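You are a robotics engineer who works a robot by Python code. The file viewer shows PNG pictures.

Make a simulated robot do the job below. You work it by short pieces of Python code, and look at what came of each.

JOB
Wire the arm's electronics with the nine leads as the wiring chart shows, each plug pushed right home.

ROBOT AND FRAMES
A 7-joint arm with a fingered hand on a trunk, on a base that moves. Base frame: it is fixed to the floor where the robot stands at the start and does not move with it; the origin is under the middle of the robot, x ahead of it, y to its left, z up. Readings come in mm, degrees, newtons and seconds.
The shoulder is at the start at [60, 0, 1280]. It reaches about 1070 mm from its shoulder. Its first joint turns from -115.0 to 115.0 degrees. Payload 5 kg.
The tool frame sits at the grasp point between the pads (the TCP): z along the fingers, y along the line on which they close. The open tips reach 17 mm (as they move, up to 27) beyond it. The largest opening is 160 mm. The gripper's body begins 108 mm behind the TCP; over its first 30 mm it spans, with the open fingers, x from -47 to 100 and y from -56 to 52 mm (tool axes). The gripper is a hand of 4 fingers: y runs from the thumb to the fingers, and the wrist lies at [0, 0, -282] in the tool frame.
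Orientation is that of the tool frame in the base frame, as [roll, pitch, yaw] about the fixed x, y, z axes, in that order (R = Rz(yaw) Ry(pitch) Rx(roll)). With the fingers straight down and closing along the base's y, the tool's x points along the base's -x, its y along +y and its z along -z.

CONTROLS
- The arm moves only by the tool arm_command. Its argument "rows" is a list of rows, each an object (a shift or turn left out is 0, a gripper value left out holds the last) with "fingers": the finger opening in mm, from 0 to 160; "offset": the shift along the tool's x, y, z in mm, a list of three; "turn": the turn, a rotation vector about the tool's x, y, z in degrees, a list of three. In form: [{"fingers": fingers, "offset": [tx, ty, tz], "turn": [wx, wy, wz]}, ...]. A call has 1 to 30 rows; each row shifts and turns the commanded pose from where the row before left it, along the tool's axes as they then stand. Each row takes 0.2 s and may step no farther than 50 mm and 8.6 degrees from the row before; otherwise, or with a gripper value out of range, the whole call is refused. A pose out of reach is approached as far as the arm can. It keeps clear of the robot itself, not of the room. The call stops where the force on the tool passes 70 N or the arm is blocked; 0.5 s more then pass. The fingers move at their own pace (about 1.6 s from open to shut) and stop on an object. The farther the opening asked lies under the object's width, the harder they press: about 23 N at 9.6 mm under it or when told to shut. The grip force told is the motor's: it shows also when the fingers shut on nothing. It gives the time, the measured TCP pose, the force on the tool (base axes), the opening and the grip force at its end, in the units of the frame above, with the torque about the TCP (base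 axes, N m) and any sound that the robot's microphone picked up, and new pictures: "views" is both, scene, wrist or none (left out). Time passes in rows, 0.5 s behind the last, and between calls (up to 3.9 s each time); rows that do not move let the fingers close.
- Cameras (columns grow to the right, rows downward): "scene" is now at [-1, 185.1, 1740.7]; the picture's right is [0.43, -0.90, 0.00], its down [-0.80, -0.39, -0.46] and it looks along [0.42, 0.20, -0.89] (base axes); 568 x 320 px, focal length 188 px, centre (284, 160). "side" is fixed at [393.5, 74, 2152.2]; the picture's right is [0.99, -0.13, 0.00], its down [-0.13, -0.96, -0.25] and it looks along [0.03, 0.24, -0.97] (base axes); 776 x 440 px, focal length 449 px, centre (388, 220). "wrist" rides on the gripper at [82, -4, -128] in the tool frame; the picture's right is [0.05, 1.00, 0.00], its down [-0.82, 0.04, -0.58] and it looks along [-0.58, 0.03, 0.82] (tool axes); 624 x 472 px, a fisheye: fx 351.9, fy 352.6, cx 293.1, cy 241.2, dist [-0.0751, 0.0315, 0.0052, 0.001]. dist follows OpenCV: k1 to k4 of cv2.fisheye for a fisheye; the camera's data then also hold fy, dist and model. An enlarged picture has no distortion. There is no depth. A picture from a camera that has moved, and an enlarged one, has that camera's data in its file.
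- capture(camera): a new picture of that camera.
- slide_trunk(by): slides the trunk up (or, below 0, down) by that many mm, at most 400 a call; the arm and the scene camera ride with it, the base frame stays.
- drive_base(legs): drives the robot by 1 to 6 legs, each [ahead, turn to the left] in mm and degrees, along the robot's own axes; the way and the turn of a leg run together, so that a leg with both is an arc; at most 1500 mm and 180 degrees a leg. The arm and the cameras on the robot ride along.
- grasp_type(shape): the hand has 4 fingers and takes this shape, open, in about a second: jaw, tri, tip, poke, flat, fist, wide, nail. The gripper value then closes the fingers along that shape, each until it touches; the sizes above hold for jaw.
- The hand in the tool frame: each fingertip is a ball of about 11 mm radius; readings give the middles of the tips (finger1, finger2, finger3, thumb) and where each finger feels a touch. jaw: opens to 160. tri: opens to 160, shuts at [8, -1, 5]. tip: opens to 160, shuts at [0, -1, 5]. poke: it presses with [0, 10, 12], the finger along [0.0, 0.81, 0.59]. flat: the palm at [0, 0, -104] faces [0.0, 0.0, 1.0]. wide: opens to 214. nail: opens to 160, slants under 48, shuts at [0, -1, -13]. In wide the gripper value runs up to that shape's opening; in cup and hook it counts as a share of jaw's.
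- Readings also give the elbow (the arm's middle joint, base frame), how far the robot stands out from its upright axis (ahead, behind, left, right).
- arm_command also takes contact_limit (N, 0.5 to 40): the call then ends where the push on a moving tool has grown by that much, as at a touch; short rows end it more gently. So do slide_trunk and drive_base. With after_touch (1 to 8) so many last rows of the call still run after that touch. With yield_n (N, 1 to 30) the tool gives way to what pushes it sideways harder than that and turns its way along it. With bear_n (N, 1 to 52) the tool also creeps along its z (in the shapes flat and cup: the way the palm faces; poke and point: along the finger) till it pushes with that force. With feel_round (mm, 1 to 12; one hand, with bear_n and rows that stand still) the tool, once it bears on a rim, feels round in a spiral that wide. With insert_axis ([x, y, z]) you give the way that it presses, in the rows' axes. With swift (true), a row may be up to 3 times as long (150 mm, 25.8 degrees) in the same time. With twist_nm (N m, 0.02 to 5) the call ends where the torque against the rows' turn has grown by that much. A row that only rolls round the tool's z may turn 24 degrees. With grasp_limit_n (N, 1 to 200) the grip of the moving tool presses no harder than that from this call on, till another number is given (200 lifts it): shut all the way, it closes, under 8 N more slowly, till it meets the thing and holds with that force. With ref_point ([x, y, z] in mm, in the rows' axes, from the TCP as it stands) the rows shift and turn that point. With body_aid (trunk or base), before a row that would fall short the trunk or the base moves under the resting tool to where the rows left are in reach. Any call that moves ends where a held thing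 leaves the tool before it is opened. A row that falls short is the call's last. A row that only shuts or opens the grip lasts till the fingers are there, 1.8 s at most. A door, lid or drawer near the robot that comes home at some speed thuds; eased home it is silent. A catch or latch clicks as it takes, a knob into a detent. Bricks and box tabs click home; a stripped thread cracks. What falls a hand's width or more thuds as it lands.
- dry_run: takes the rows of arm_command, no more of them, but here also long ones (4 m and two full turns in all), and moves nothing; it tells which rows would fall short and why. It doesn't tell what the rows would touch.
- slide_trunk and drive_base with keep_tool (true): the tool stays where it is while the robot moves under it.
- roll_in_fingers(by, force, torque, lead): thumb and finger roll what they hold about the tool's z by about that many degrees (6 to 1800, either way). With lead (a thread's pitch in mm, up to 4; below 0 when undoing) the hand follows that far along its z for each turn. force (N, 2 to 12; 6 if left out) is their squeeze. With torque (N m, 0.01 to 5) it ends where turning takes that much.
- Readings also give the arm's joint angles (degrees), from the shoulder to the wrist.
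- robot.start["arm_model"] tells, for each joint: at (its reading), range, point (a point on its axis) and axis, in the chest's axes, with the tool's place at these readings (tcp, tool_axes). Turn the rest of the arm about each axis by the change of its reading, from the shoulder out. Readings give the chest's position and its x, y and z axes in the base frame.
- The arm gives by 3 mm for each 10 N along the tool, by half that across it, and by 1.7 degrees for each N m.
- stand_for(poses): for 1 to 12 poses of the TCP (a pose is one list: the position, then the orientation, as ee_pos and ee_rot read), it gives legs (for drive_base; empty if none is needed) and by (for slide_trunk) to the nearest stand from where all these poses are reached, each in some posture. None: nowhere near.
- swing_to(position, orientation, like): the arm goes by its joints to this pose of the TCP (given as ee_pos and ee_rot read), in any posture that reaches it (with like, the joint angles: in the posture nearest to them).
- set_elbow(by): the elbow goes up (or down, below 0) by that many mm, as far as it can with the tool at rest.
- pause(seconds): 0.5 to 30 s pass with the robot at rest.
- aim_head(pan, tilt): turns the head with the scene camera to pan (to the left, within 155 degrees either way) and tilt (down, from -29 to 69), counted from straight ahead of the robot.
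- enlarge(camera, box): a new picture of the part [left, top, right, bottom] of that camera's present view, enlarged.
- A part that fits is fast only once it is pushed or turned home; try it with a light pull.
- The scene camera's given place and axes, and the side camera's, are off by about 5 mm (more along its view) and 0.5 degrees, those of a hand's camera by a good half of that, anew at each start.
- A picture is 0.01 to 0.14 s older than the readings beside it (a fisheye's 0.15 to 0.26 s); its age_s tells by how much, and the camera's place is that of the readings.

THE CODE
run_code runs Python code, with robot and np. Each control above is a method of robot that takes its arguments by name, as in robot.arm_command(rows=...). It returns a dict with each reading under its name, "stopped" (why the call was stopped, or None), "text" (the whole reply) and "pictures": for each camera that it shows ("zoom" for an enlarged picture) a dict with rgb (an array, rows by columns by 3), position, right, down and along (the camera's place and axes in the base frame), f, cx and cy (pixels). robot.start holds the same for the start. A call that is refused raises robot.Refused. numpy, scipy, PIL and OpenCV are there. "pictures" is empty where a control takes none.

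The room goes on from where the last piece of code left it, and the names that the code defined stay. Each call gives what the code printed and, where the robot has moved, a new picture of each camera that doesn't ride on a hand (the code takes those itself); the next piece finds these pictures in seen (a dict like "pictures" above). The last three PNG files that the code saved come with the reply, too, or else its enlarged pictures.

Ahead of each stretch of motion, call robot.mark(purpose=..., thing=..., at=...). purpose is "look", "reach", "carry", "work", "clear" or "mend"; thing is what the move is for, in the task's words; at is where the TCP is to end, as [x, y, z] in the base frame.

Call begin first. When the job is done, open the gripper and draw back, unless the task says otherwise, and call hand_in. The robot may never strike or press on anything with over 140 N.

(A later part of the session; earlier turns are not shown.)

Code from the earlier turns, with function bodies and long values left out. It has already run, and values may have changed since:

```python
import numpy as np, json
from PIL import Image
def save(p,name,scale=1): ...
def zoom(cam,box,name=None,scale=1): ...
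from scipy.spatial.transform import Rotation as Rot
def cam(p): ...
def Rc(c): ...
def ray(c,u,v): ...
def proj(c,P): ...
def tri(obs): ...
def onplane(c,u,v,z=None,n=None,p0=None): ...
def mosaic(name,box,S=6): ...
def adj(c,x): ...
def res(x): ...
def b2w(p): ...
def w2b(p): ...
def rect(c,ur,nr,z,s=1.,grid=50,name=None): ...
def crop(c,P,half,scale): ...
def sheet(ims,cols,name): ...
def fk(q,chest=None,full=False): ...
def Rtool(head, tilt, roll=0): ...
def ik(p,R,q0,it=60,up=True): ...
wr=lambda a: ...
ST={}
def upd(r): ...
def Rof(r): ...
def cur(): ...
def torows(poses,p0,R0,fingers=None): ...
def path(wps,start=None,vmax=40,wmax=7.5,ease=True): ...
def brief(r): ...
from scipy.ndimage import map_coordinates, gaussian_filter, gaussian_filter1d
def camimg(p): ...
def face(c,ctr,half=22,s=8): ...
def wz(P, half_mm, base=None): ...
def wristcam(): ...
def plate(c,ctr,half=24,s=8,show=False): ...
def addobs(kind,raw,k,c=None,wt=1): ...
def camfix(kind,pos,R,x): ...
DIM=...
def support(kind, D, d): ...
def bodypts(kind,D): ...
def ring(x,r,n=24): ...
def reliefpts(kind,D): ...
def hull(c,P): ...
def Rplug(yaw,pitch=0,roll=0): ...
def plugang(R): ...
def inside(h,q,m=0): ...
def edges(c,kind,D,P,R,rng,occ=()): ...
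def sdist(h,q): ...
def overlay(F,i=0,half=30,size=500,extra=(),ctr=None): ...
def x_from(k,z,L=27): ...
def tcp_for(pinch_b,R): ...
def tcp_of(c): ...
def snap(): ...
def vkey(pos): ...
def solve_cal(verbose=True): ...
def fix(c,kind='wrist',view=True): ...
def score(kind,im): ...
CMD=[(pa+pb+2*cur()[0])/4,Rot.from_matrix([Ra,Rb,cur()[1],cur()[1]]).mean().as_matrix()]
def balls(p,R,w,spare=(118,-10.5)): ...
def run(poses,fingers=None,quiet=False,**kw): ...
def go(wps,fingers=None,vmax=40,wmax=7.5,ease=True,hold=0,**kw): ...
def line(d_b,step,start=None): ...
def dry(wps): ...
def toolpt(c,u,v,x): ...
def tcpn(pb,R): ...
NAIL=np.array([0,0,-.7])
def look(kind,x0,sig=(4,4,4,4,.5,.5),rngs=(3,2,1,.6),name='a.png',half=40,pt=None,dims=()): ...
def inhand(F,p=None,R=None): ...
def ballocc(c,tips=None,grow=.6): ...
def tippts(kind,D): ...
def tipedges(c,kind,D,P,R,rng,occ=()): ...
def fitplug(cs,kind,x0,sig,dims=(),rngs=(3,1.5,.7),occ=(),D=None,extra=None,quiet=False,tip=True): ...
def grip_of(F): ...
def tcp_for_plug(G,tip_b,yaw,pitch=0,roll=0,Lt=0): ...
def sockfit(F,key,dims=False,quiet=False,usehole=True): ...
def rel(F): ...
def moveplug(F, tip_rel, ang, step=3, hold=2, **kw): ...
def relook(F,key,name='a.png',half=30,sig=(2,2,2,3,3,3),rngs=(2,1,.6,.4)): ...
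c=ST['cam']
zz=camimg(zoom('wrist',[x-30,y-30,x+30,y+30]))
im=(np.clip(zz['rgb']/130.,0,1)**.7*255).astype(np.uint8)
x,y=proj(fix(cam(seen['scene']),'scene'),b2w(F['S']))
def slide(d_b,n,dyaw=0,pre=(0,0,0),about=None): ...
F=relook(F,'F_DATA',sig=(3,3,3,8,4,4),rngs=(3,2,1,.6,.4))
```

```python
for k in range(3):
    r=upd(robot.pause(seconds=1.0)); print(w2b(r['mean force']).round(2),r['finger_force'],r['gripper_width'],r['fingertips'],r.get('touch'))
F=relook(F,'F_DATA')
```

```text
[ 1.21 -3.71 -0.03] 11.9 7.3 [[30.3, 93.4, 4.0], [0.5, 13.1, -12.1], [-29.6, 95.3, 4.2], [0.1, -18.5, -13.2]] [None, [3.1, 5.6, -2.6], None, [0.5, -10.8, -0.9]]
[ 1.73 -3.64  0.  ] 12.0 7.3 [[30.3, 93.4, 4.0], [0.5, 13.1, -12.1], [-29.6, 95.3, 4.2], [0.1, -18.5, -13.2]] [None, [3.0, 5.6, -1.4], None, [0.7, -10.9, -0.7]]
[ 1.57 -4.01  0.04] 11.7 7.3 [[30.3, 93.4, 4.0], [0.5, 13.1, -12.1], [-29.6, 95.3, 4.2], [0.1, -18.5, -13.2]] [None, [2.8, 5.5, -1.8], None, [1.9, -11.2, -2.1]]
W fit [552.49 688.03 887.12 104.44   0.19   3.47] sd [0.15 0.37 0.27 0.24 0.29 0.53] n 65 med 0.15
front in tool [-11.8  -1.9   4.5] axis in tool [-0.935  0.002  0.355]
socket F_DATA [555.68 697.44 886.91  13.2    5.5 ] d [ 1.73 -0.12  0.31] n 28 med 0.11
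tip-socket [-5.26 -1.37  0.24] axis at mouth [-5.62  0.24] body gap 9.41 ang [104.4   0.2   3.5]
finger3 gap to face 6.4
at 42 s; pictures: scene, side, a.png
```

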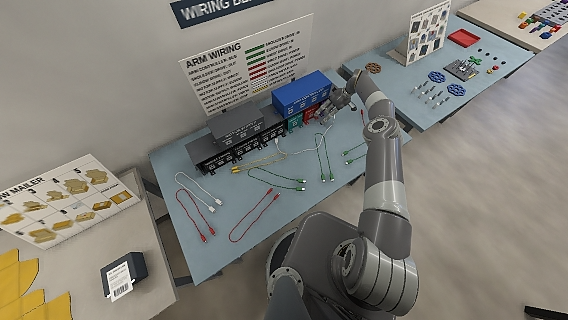

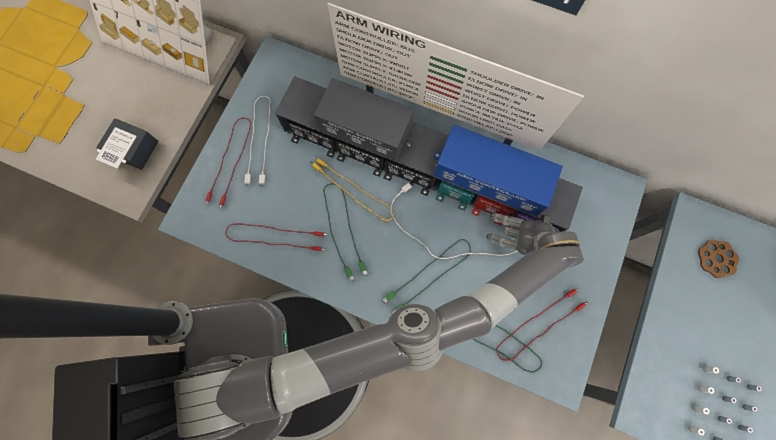

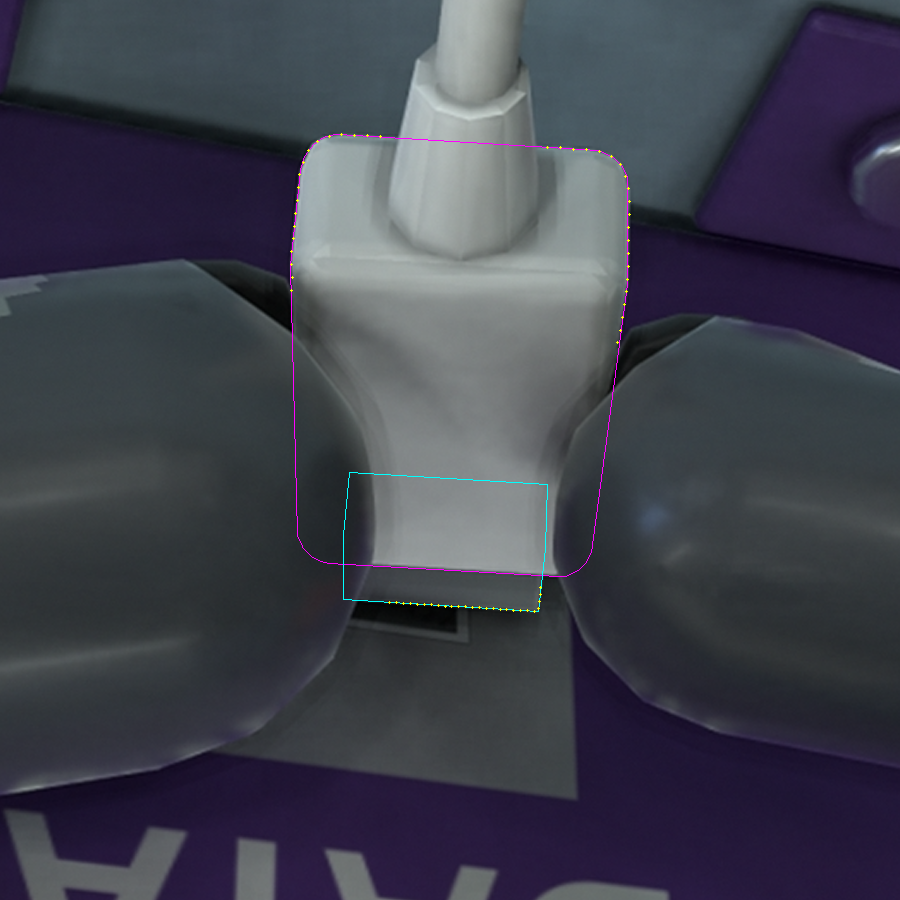

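```python
robot.mark(purpose='mend',thing='white lead plug',at=b2w([556,625,856]).round().tolist())
Rg=Rtool(104,27,5)
r=go([(CMD[0]+b2w([3,-15,0]),CMD[1]),(tcpn([560,635,880],Rg),Rg)],vmax=15,hold=2,fingers=0,grasp_limit_n=4)
F=relook(F,None)
```

```text
t 43.4 unz [560.  635.  879.5] F(unz) [-0.9 -0.6 -0.7] w 7.1 ff 2.7 q [8, 89, 55, 43, -52, 62, -163] 
    mean force: [-0.08, 0.1, 0.12]
    fingertips: [[29.8, 108.8, -3.1], [0.0, 14.3, -11.2], [-29.6, 109.2, -3.0], [0.1, -18.9, -13.6]]
    touch: [-, [3.3, 7.0, -0.9], -, [-0.6, -9.8, -2.0]]
    joints allow a turn about the tool's z of: [360.0, -10.0]
    err [ 0.1 -0.3  0.1] [ 0.12 -0.53 -0.01] rows 6 M [ 0.    0.   -0.01]
W fit [557.4  647.02 882.65 105.85   5.71   2.64] sd [0.2  0.49 0.28 0.36 0.32 0.64] n 66 med 0.54
front in tool [-11.3  -0.2   4. ] axis in tool [-0.931  0.038  0.364]
at 43 s; pictures: scene, side, a.png
```

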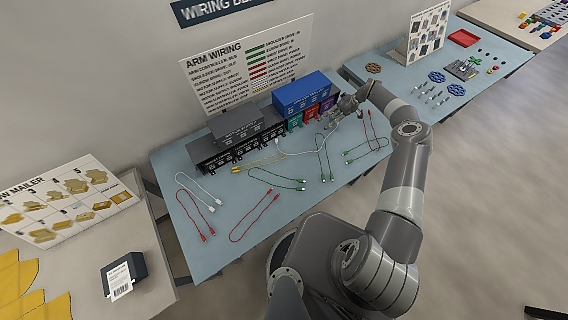

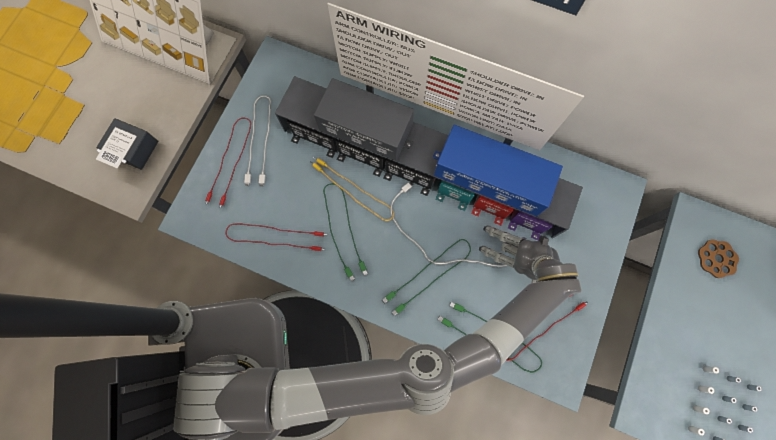

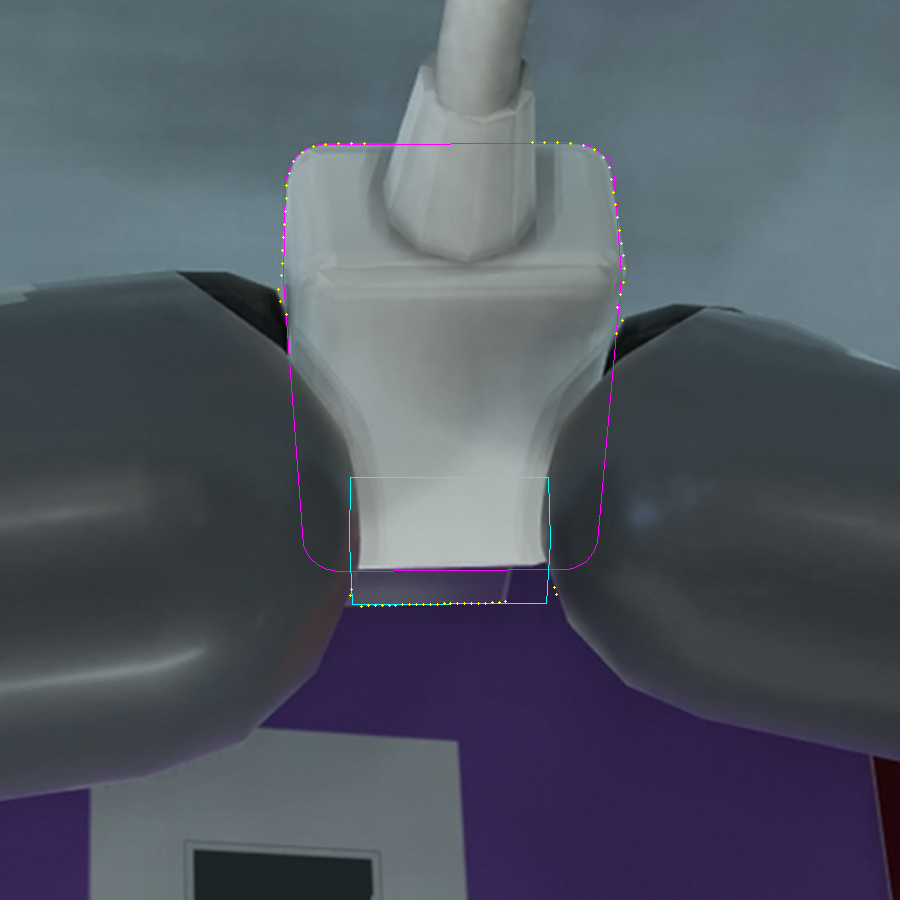

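```python
Rg=Rtool(104,28,6)
r=go([(tcpn([561,632,866],Rg),Rg)],vmax=8,hold=3,fingers=4.5,grasp_limit_n=200)
r=upd(robot.pause(seconds=1.0)); brief(r)
F['x'][3]-=4
F=relook(F,None,sig=(3,3,3,8,4,6),rngs=(3,2,1,1,.6,.4))
```

```text
t 44.8 unz [560.3 634.5 867.3] F(unz) [-0.7 -0.3 -1. ] w 7.6 ff 3.0 q [7, 91, 56, 40, -51, 63, -166] 
    mean force: [-0.25, -0.07, -0.11]
    fingertips: [[29.5, 109.7, -3.7], [0.0, 14.3, -11.2], [-29.9, 110.7, -3.5], [0.1, -18.9, -13.6]]
    touch: [-, [2.9, 6.9, -1.0], -, [-0.7, -10.1, -2.4]]
    joints allow a turn about the tool's z of: [360.0, -10.0]
    err [-0.6  2.1  1.9] [ 0.08 -0.6  -0.02] rows 6 M [0.02 0.   0.03]
t 45.8 unz [560.3 634.5 867.3] F(unz) [ 0.3  1.  -0.1] w 7.6 ff 3.8 q [7, 91, 56, 40, -51, 63, -166] 
    mean force: [-0.02, 0.21, -0.26]
    fingertips: [[30.5, 107.6, -1.5], [-0.1, 13.2, -11.1], [-28.5, 105.5, -0.8], [0.1, -18.9, -13.6]]
    touch: [-, [3.0, 6.2, -1.8], -, [0.2, -11.1, -2.6]]
W fit [560.29 647.39 869.43 101.1    9.92   2.87] sd [0.19 0.53 0.29 0.36 0.46 0.84] n 66 med 0.48
front in tool [-12.3  -2.2   3.7] axis in tool [-0.952 -0.036  0.304]
at 46 s; pictures: scene, side, a.png
```

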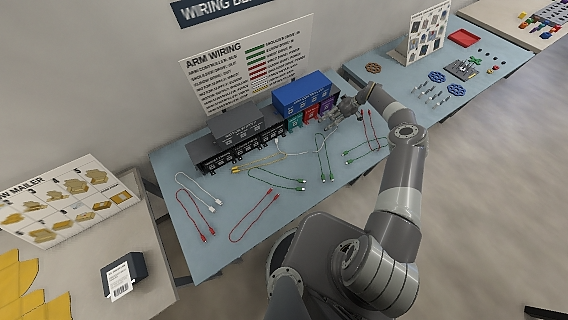

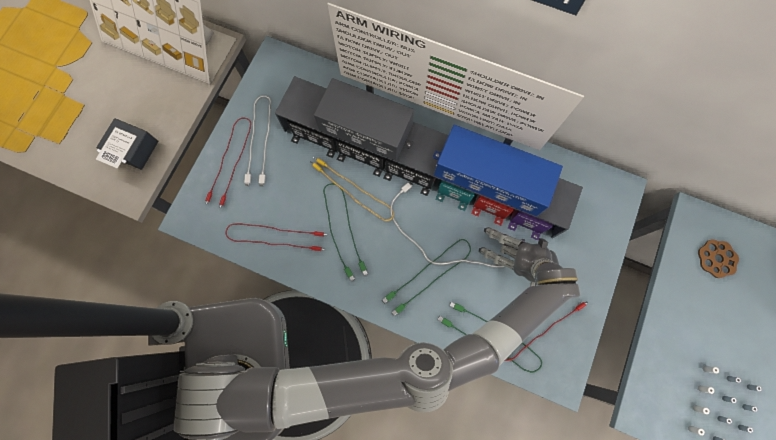

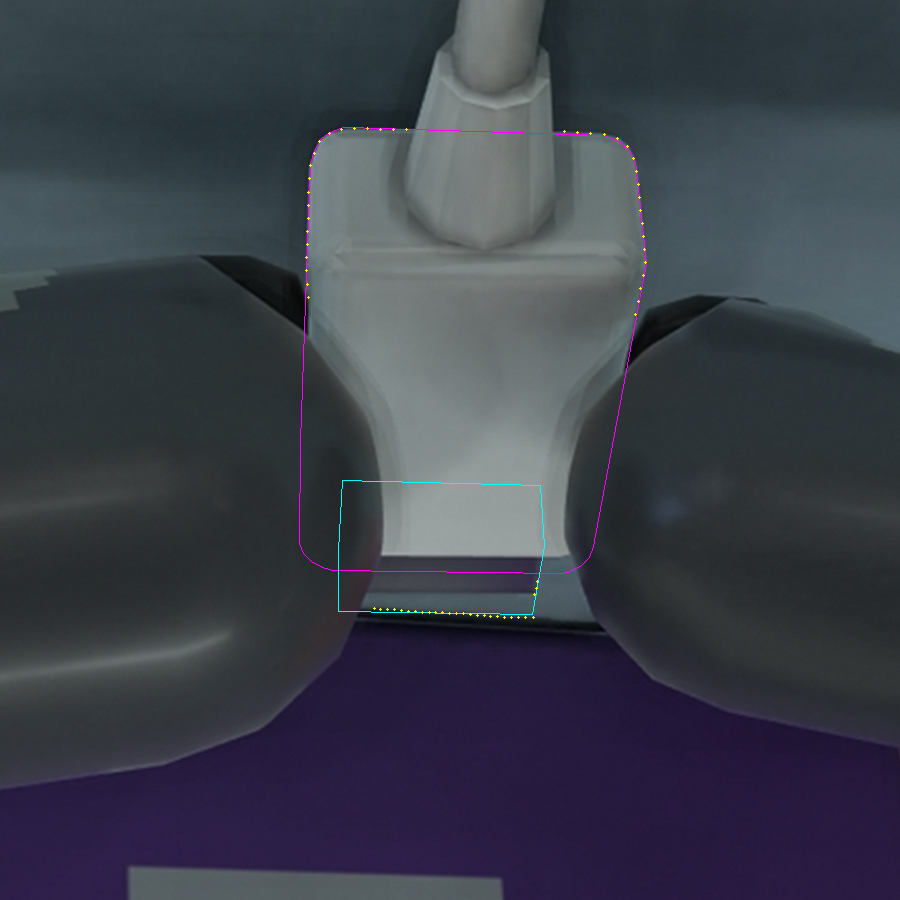

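```python
def edges(c,kind,D,P,R,rng,occ=()):
    if 'S'+kind not in c: c['S'+kind]=gaussian_filter(score(kind,c['rgb']),.8)
    if 'L' not in c: c['L']=gaussian_filter(c['rgb'][...,0].astype(np.float32)/200,.8)
    h=hull(c,bodypts(kind,D)@R.T+P); k=c['f']/((P-c['position'])@Rc(c)[:,2])
    hh=np.r_[h,h[:1]]; s=np.r_[0,np.cumsum(np.linalg.norm(np.diff(hh,axis=0),axis=1))]; t=np.linspace(0,s[-1],150 if k>3 else 90,endpoint=False)
    at=lambda t:np.c_[np.interp(t%s[-1],s,hh[:,0]),np.interp(t%s[-1],s,hh[:,1])]
    q=at(t); tg=at(t+.3*k)-at(t-.3*k); tg/=np.linalg.norm(tg,axis=1)[:,None]; nr=np.c_[tg[:,1],-tg[:,0]]
    if ((q-h.mean(0))*nr).sum()<0: nr=-nr
    ok=~inside(hull(c,reliefpts(kind,D)@R.T+P),q,1.0*k); intip=inside(hull(c,tippts(kind,D)@R.T+P),q,.5*k)
    if ((c['position']-P)@R[:,0])>0 or (kind=='W' and k<3): ok&=~intip
    for o in occ: ok&=~inside(hull(c,o),q,0)
    m=max(rng*k,2.5); o=np.linspace(-m,m,int(m*4)+1); out=[]
    for qi,ni,ti,it in zip(q[ok],nr[ok],tg[ok],intip[ok]):
        S=c['L'] if kind=='W' and it else c['S'+kind]
        if not(m<qi[0]<S.shape[1]-m and m<qi[1]<S.shape[0]-m): continue
        pr=np.mean([map_coordinates(S,[(qi[1]-.5+ti[1]*a)+o*ni[1],(qi[0]-.5+ti[0]*a)+o*ni[0]],order=1) for a in(-.2*k,0,.2*k)],0)
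        g=-gaussian_filter1d(pr,1.5,order=1)/(o[1]-o[0]); j=g.argmax()
        if j<1 or j>len(o)-2 or g[j]<.012: continue
        w=np.clip(g-.5*g[j],0,None); w[np.abs(o-o[j])>3]=0
        out.append(qi+ni*(w@o/w.sum()))
    return np.array(out).reshape(-1,2),k
G2=fitplug(F['cs'],'W',F['x'],(3,3,3,8,4,6),rngs=(2,1.5,1,1,.6,.4),occ=ballocc(ST['cam'])); overlay(G2,0,25,900).save('b.png')
r=run(line([0,0,-8],2.7))
Rg=Rtool(102,25,4)
r=run([tuple(CMD)]+path([(tcpn([562.5,622,856.5],Rg),Rg)],tuple(CMD),vmax=4,wmax=1.2,ease=False)+[(tcpn([562.5,622,856.5],Rg),Rg)]*2,fingers=23)
F=look('W',[560.5,647,856.5,100,0,0],sig=(5,5,3,15,.5,.5),rngs=(5,3,2,1,.6))
```

```text
W fit [559.91 647.95 868.04 101.57   7.3    1.91] sd [0.13 0.36 0.18 0.26 0.29 0.46] n 98 med 0.34
t 46.9 unz [560.6 632.8 859.9] F(unz) [0.3 0.2 2.7] w 8.3 ff 7.8 q [7, 92, 55, 39, -51, 64, -166] 
    fingertips: [[29.0, 108.3, -1.9], [-0.2, 13.3, -12.6], [-30.1, 104.7, -0.3], [0.1, -18.9, -13.6]]
    touch: [[34.2, 107.7, 6.3], [3.6, 6.4, -2.1], -, [-0.3, -10.7, -2.3]]
    joints allow a turn about the tool's z of: [360.0, 0.0]
    err [-0.3  0.5  2.5] [-0.08 -0.28  0.07] rows 3 M [-0.13  0.2   0.02]
t 49.3 unz [563.6 622.4 856.7] F(unz) [-0.3  1.   0.4] w 22.8 ff 0.1 q [8, 89, 53, 46, -53, 59, -159] 
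    mean force: [-0.13, 0.02, 0.39]
    fingertips: [[30.0, 125.1, -15.7], [-0.2, 22.1, -11.6], [-30.1, 124.0, -14.1], [0.3, -25.7, -13.9]]
    joints allow a turn about the tool's z of: [360.0, -10.0]
    err [1.2 0.1 0.8] [ 0.16 -0.53  0.13] rows 7 M [-0.01  0.    0.04]
W fit [564.86 644.97 854.52  46.33   0.64  -0.1 ] sd [0.16 0.69 0.39 0.48 0.29 0.46] n 147 med 0.57
tcp cam [563.7 622.3 857.4] front in tool [-18.8  -6.1  11.5] axis in tool [-0.534 -0.826  0.18 ]
at 49 s; pictures: scene, side, b.png, a.png
```

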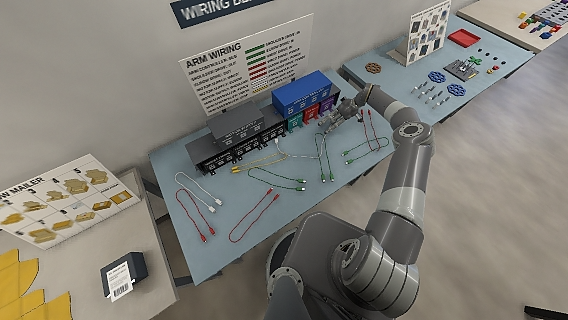

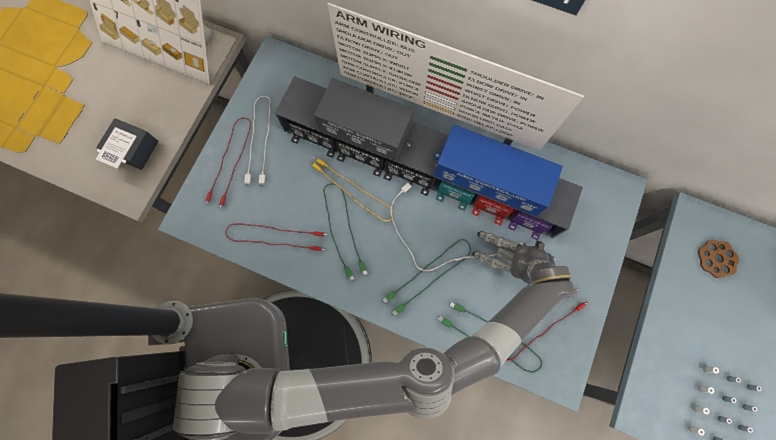

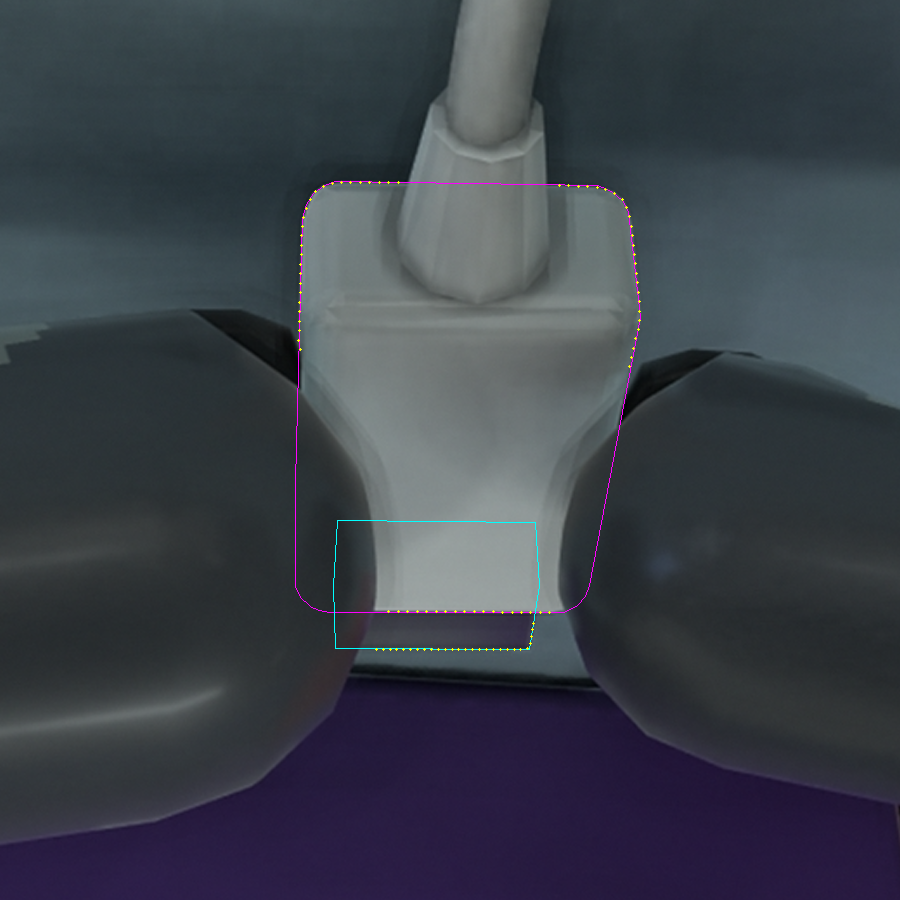

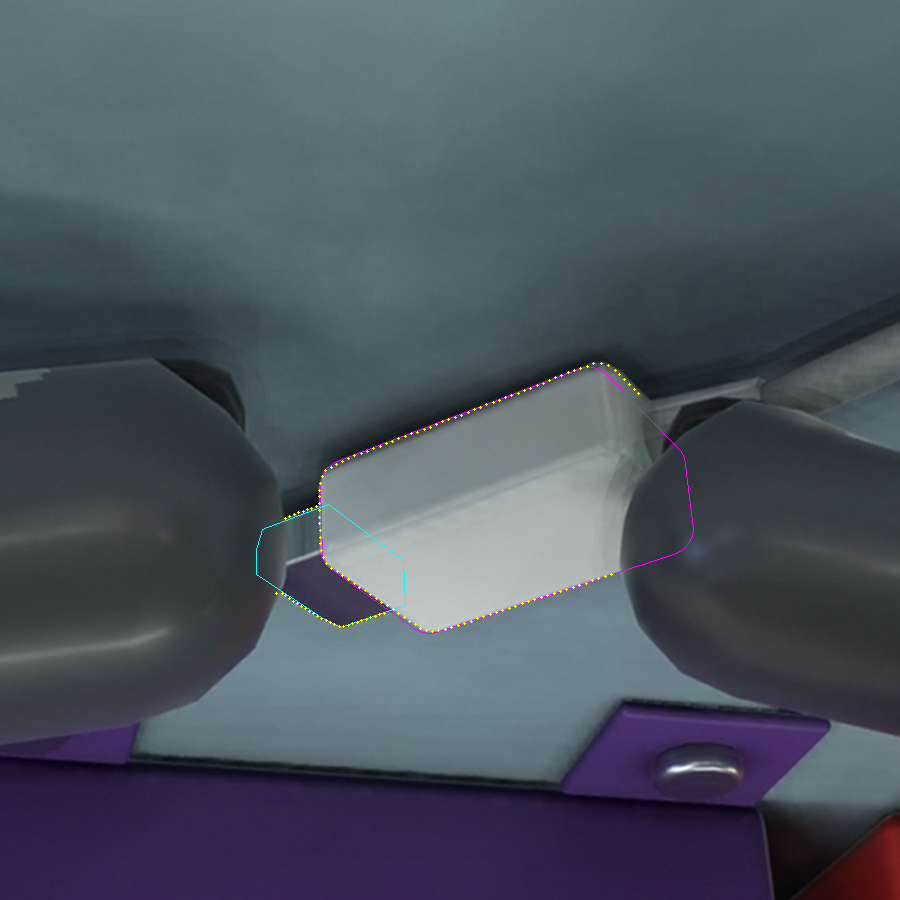

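```python
Fd=fitplug(F['cs'],'W',np.r_[F['x'][:2],856,46,0,0],[3,3,3,3,.05,.05],dims=('Lc','Lt','Wt','Ht','H','r','L'),rngs=(1,1,.6,.4),occ=ballocc(ST['cam']))
overlay(Fd,0,25,900).save('b.png')
gp=w2b(Fd['P']-19*Fd['R'][:,0]); print(gp)
Rg=Rtool(78,25,3.5)
r=go([(CMD[0]+b2w([0,0,16]),CMD[1]),(tcpn([gp[0],gp[1],874],Rg),Rg),(tcpn([gp[0],gp[1],866],Rg),Rg)],fingers=36,vmax=9,wmax=6,hold=2)
F=look('W',Fd['x'],sig=(5,5,3,15,.5,.5),rngs=(5,3,2,1,.6))
```

```text
W fit [565.39 642.17 856.08  47.06  -0.     0.     7.04   8.71  12.26   4.23   9.87   1.92  27.34] sd [0.51 1.78 1.1  0.29 0.05 0.05 0.68 0.57 1.43 0.99 0.26 0.38 0.25] n 146 med 0.22
[552.44867507 628.26517882 856.07730434]
t 51.4 unz [552.4 627.7 866.3] F(unz) [0.6 0.7 0.8] w 34.4 ff 0.0 q [9, 80, 44, 64, -54, 37, -114] 
    mean force: [0.38, 0.14, -0.36]
    fingertips: [[30.0, 125.1, -15.7], [-0.6, 28.9, -11.1], [-30.1, 124.0, -14.1], [-0.7, -31.1, -14.7]]
    joints allow a turn about the tool's z of: [350.0, -60.0]
    err [-0.  -0.9  0.9] [-0.17 -0.48 -0.19] rows 10 M [-0.03  0.01  0.01]
W fit [566.34 642.56 855.51  46.01   1.14  -0.48] sd [0.09 0.34 0.22 0.25 0.22 0.37] n 177 med 0.55
tcp cam [553.7 627.7 865.7] front in tool [-11.5  -9.8  16. ] axis in tool [-0.79  -0.527  0.313]
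at 51 s; pictures: scene, side, b.png, a.png
```

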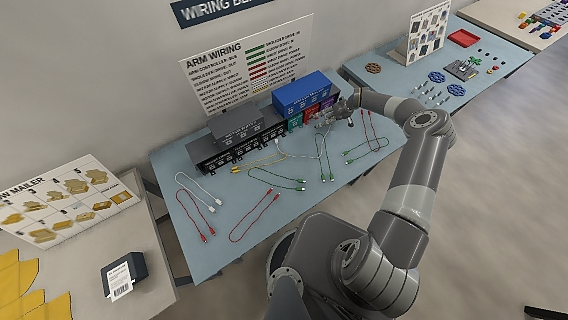

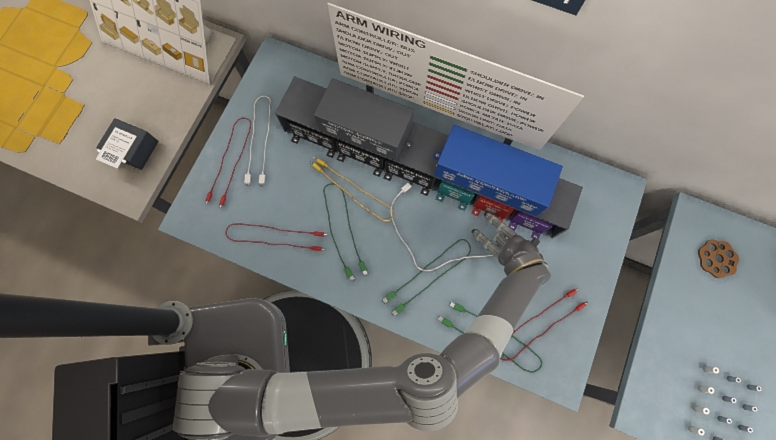

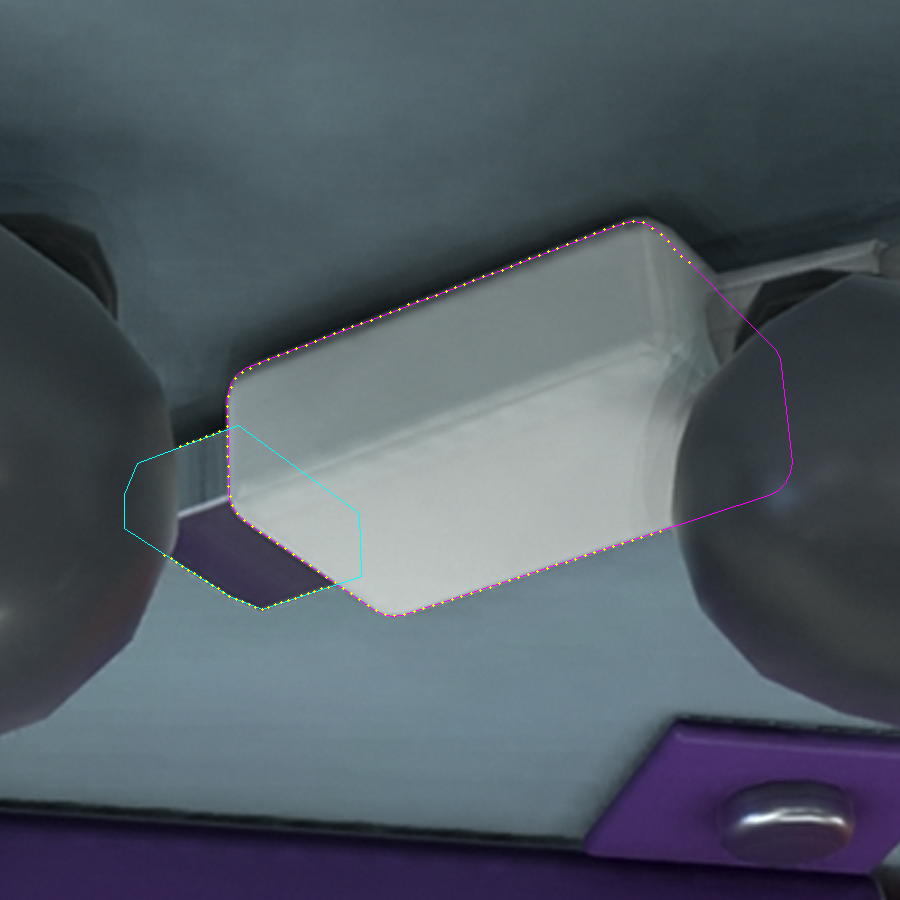

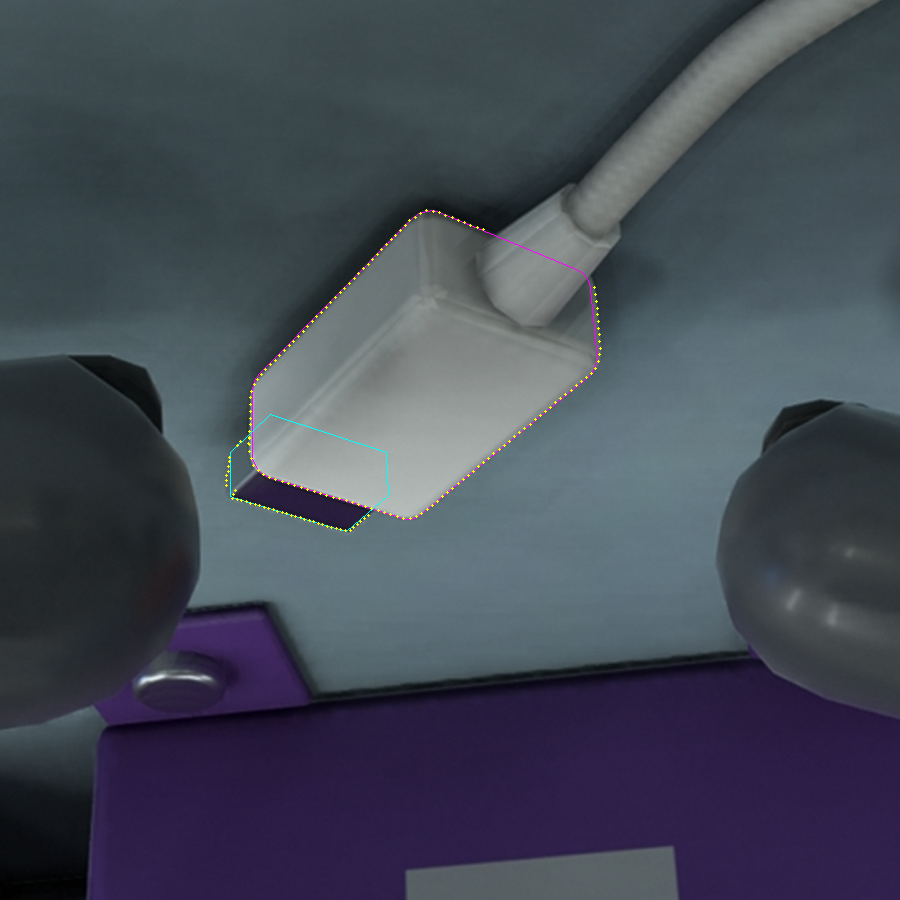

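```python
DIM['W'].update(L=27.6,W=17.15,H=10,r=2,Lc=7.3,Lt=9.0,Wt=12,Ht=4.5,ch=1.0)
r=go([(CMD[0]+b2w([0,0,-13.3]),CMD[1])],vmax=5,fingers=31)
r=run([tuple(CMD)]*3,fingers=0,grasp_limit_n=5)
F=look('W',[557.5,649,856.3,75,0,0],sig=(5,5,3,15,3,3),rngs=(5,3,2,1,.6))
```

```text
t 52.7 unz [553.3 628.7 853.4] F(unz) [ 0.1 -0.5  1.2] w 29.6 ff 0.1 q [8, 81, 44, 63, -54, 37, -114] 
    fingertips: [[30.0, 123.9, -13.1], [-0.2, 26.2, -10.9], [-30.1, 124.0, -14.1], [-0.4, -28.6, -13.6]]
    touch: [[34.2, 122.5, -4.8], -, -, -]
    joints allow a turn about the tool's z of: [350.0, -60.0]
    err [0.9 0.1 1.3] [-0.2  -0.19 -0.06] rows 4 M [0.   0.21 0.01]
t 54.2 unz [551.1 628.4 854.4] F(unz) [-2.2 -0.7  4.3] w 12.1 ff 5.1 q [9, 81, 44, 63, -54, 38, -115] 
    mean force: [-1.18, 0.66, 2.53]
    fingertips: [[30.1, 119.0, -9.4], [0.7, 14.0, -12.4], [-30.6, 113.2, -5.6], [0.3, -21.0, -14.2]]
    touch: [[34.7, 118.8, -2.5], [-0.1, 5.9, -7.7], -, [-4.8, -11.5, -4.5]]
    joints allow a turn about the tool's z of: [350.0, -60.0]
    err [-1.4 -0.2  2.3] [-0.17  0.36 -0.11] rows 3 M [-0.05  0.45 -0.02]
W fit [561.13 648.47 859.39  69.03  -0.14   7.69] sd [0.12 0.88 0.44 0.37 0.44 0.56] n 97 med 0.64
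tcp cam [551.4 630.4 855. ] front in tool [-19.9  -5.4   3.9] axis in tool [-0.9   -0.154  0.408]
at 54 s; pictures: scene, side, a.png
```

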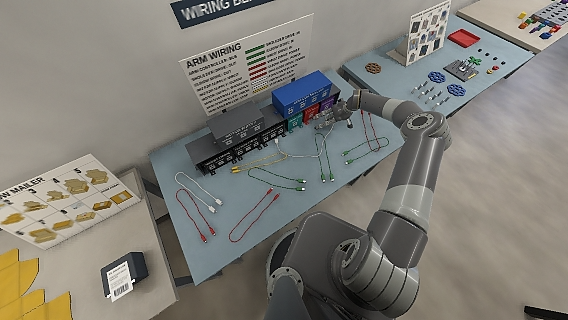

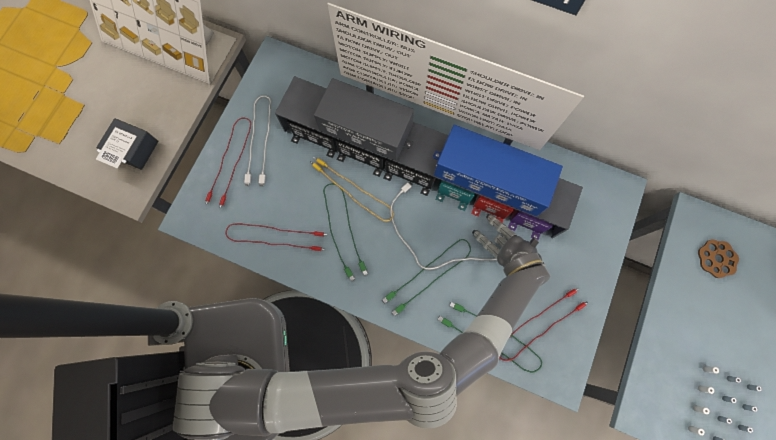

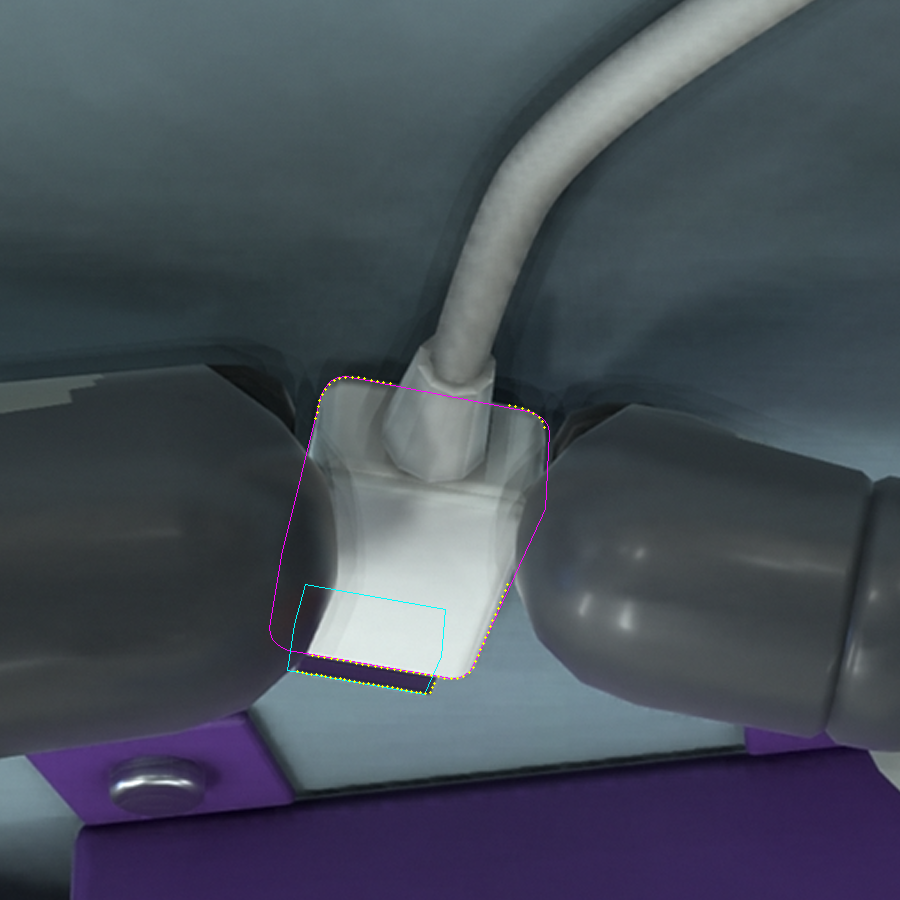

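```python
robot.mark(purpose='carry',thing='white lead plug',at=b2w([556,660,884]).round().tolist())
r=run(line([0,0,6],3)+path([(CMD[0]+b2w([2,0,28]),Rtool(92,25,0))],(CMD[0]+b2w([0,0,6]),CMD[1]),vmax=8,wmax=4,ease=False))
F['c']=ST['cam']; F=relook(F,None,name='b.png',sig=(3,3,3,8,5,8),rngs=(3,2,1,1,.6,.4))
r=run([tuple(CMD)]*4,fingers=0,grasp_limit_n=10)
F=relook(F,None,sig=(3,3,3,8,5,8),rngs=(3,2,1,1,.6,.4))
```

```text
t 55.9 unz [555.  628.3 882.7] F(unz) [ 0.7 -0.3 -0.7] w 8.8 ff 3.1 q [11, 81, 48, 62, -56, 43, -133] 
    fingertips: [[30.0, 104.3, -0.9], [0.7, 14.0, -12.4], [-30.4, 104.4, 0.6], [0.2, -18.5, -14.1]]
    touch: [-, [1.3, 6.1, -5.0], -, [-3.1, -11.9, -2.0]]
    joints allow a turn about the tool's z of: [360.0, -40.0]
    err [ 0.5 -0.3  2.6] [ 0.13 -0.72 -0.12] rows 6 M [0.   0.01 0.01]
W fit [555.02 649.51 889.41  93.13   4.33   7.74] sd [0.11 0.74 0.36 0.37 0.43 0.46] n 94 med 0.18
front in tool [-20.4  -0.4   3. ] axis in tool [-0.936  0.018  0.352]
t 56.8 unz [555.  630.2 882.3] F(unz) [-0.8  0.1 -0.1] w 8.5 ff 5.1 q [10, 81, 48, 62, -56, 43, -133] 
    mean force: [-0.15, 0.02, -0.41]
    fingertips: [[29.7, 103.4, -0.5], [0.7, 14.0, -12.4], [-29.7, 103.6, 0.2], [0.2, -18.5, -14.1]]
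    touch: [-, [1.8, 5.9, -3.8], -, [-3.0, -11.2, -2.2]]
    joints allow a turn about the tool's z of: [360.0, -40.0]
    err [0.5 1.6 2.2] [ 0.12 -0.63 -0.18] rows 4 M [0.04 0.01 0.01]
W fit [554.16 650.29 888.8   93.23   4.83   7.14] sd [0.11 0.66 0.32 0.34 0.4  0.46] n 94 med 0.34
front in tool [-21.   -0.4   3.7] axis in tool [-0.939  0.023  0.343]
at 57 s; pictures: scene, side, b.png, a.png
```

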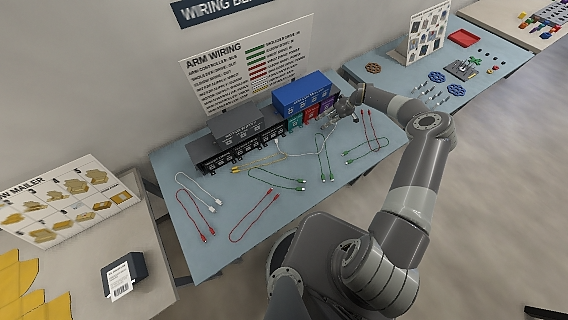

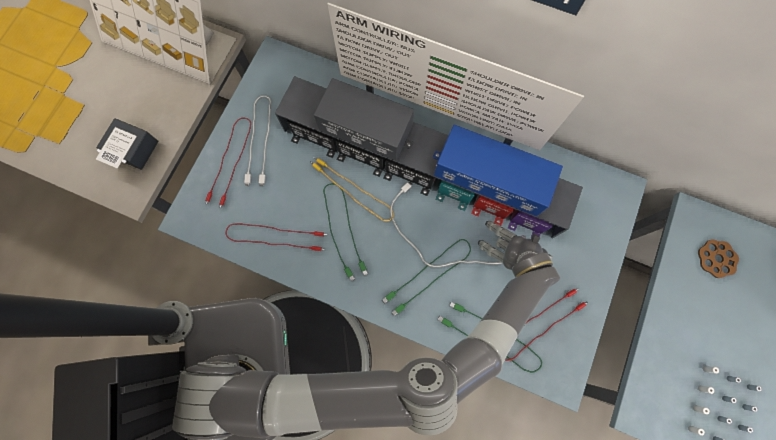

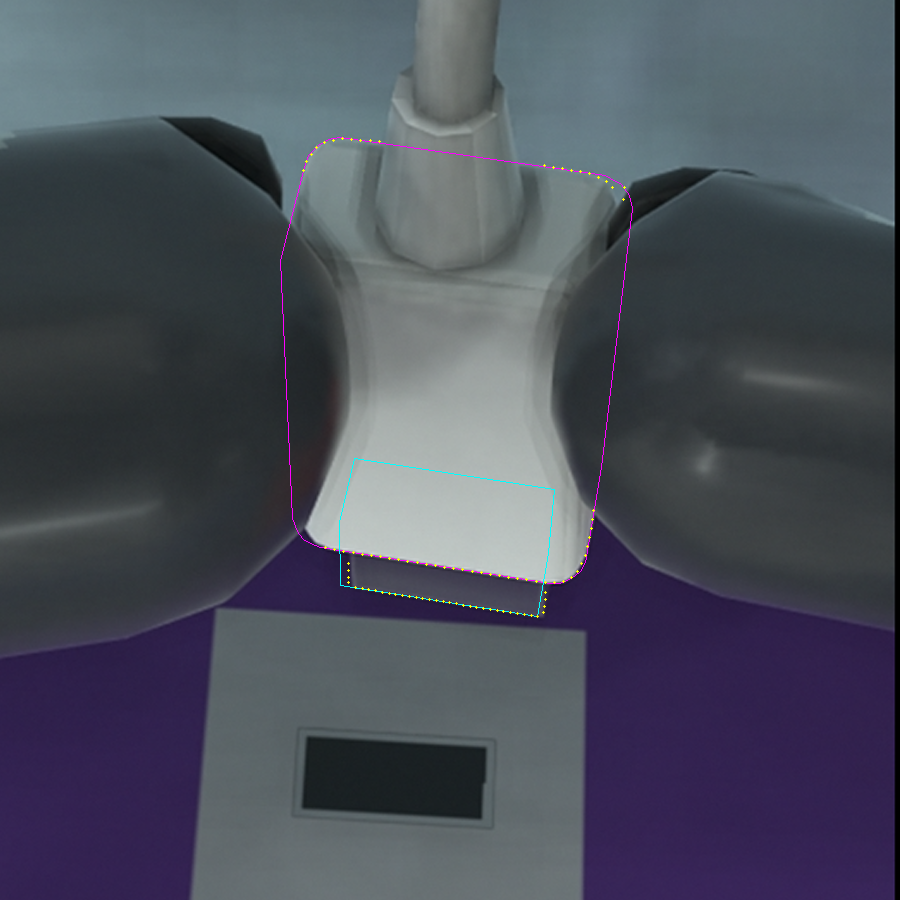

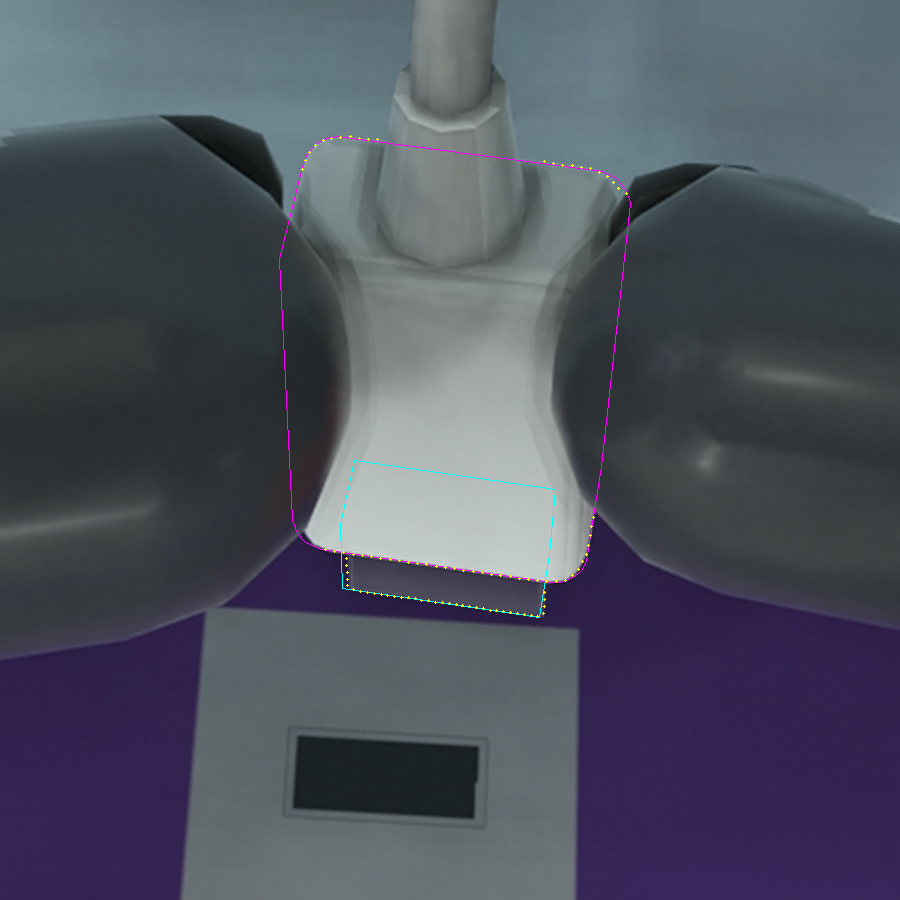

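```python
DIM['W'].update(Wt=11.6)
F=relook(F,'F_DATA',sig=(3,3,3,8,5,8),rngs=(1,.6,.4))
r=moveplug(F,[.6,-4,0],[97,0,1.0],step=8)
F=relook(F,'F_DATA',sig=(3,3,3,5,5,5))
```

```text
W fit [553.95 650.12 888.96  93.68   4.94   7.33] sd [0.08 0.65 0.32 0.26 0.38 0.43] n 95 med 0.34
front in tool [-20.9  -0.2   3.5] axis in tool [-0.939  0.03   0.342]
socket F_DATA [555.58 695.4  887.8   13.19   5.5 ] d [ 1.62 -2.16  1.2 ] n 109 med 0.41
tip-socket [ -2.2  -36.33   1.93] axis at mouth [-4.54  5.08] body gap 45.28 ang [93.7  4.9  7.3]
finger3 gap to face 31.1
t 58.3 unz [558.3 662.7 882.6] F(unz) [-0.3 -0.3 -0.1] w 8.5 ff 4.9 q [2, 81, 44, 53, -59, 48, -134] 
    mean force: [-0.31, 0.04, -0.42]
    fingertips: [[29.7, 103.4, -0.5], [0.7, 14.0, -12.4], [-29.7, 103.6, 0.2], [0.2, -18.5, -14.1]]
    touch: [-, [1.0, 6.5, -4.1], -, [-3.0, -11.1, -1.9]]
    joints allow a turn about the tool's z of: [360.0, -40.0]
    err [-1.2  2.1  2. ] [-0.27 -0.33  0.12] rows 7 M [ 0.01  0.01 -0.03]
W fit [556.05 684.61 887.12  97.45  -0.09   1.54] sd [0.09 0.64 0.39 0.37 0.35 0.48] n 95 med 0.41
front in tool [-21.2  -0.3   3.9] axis in tool [-0.941  0.033  0.337]
socket F_DATA [554.56 697.29 887.48  13.2    5.49] d [ 0.61 -0.27  0.88] n 72 med 0.4
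tip-socket [ 0.32 -3.75 -0.37] axis at mouth [-0.17 -0.38] body gap 12.68 ang [97.5 -0.1  1.5]
finger3 gap to face 5.1
at 58 s; pictures: scene, side, a.png
```

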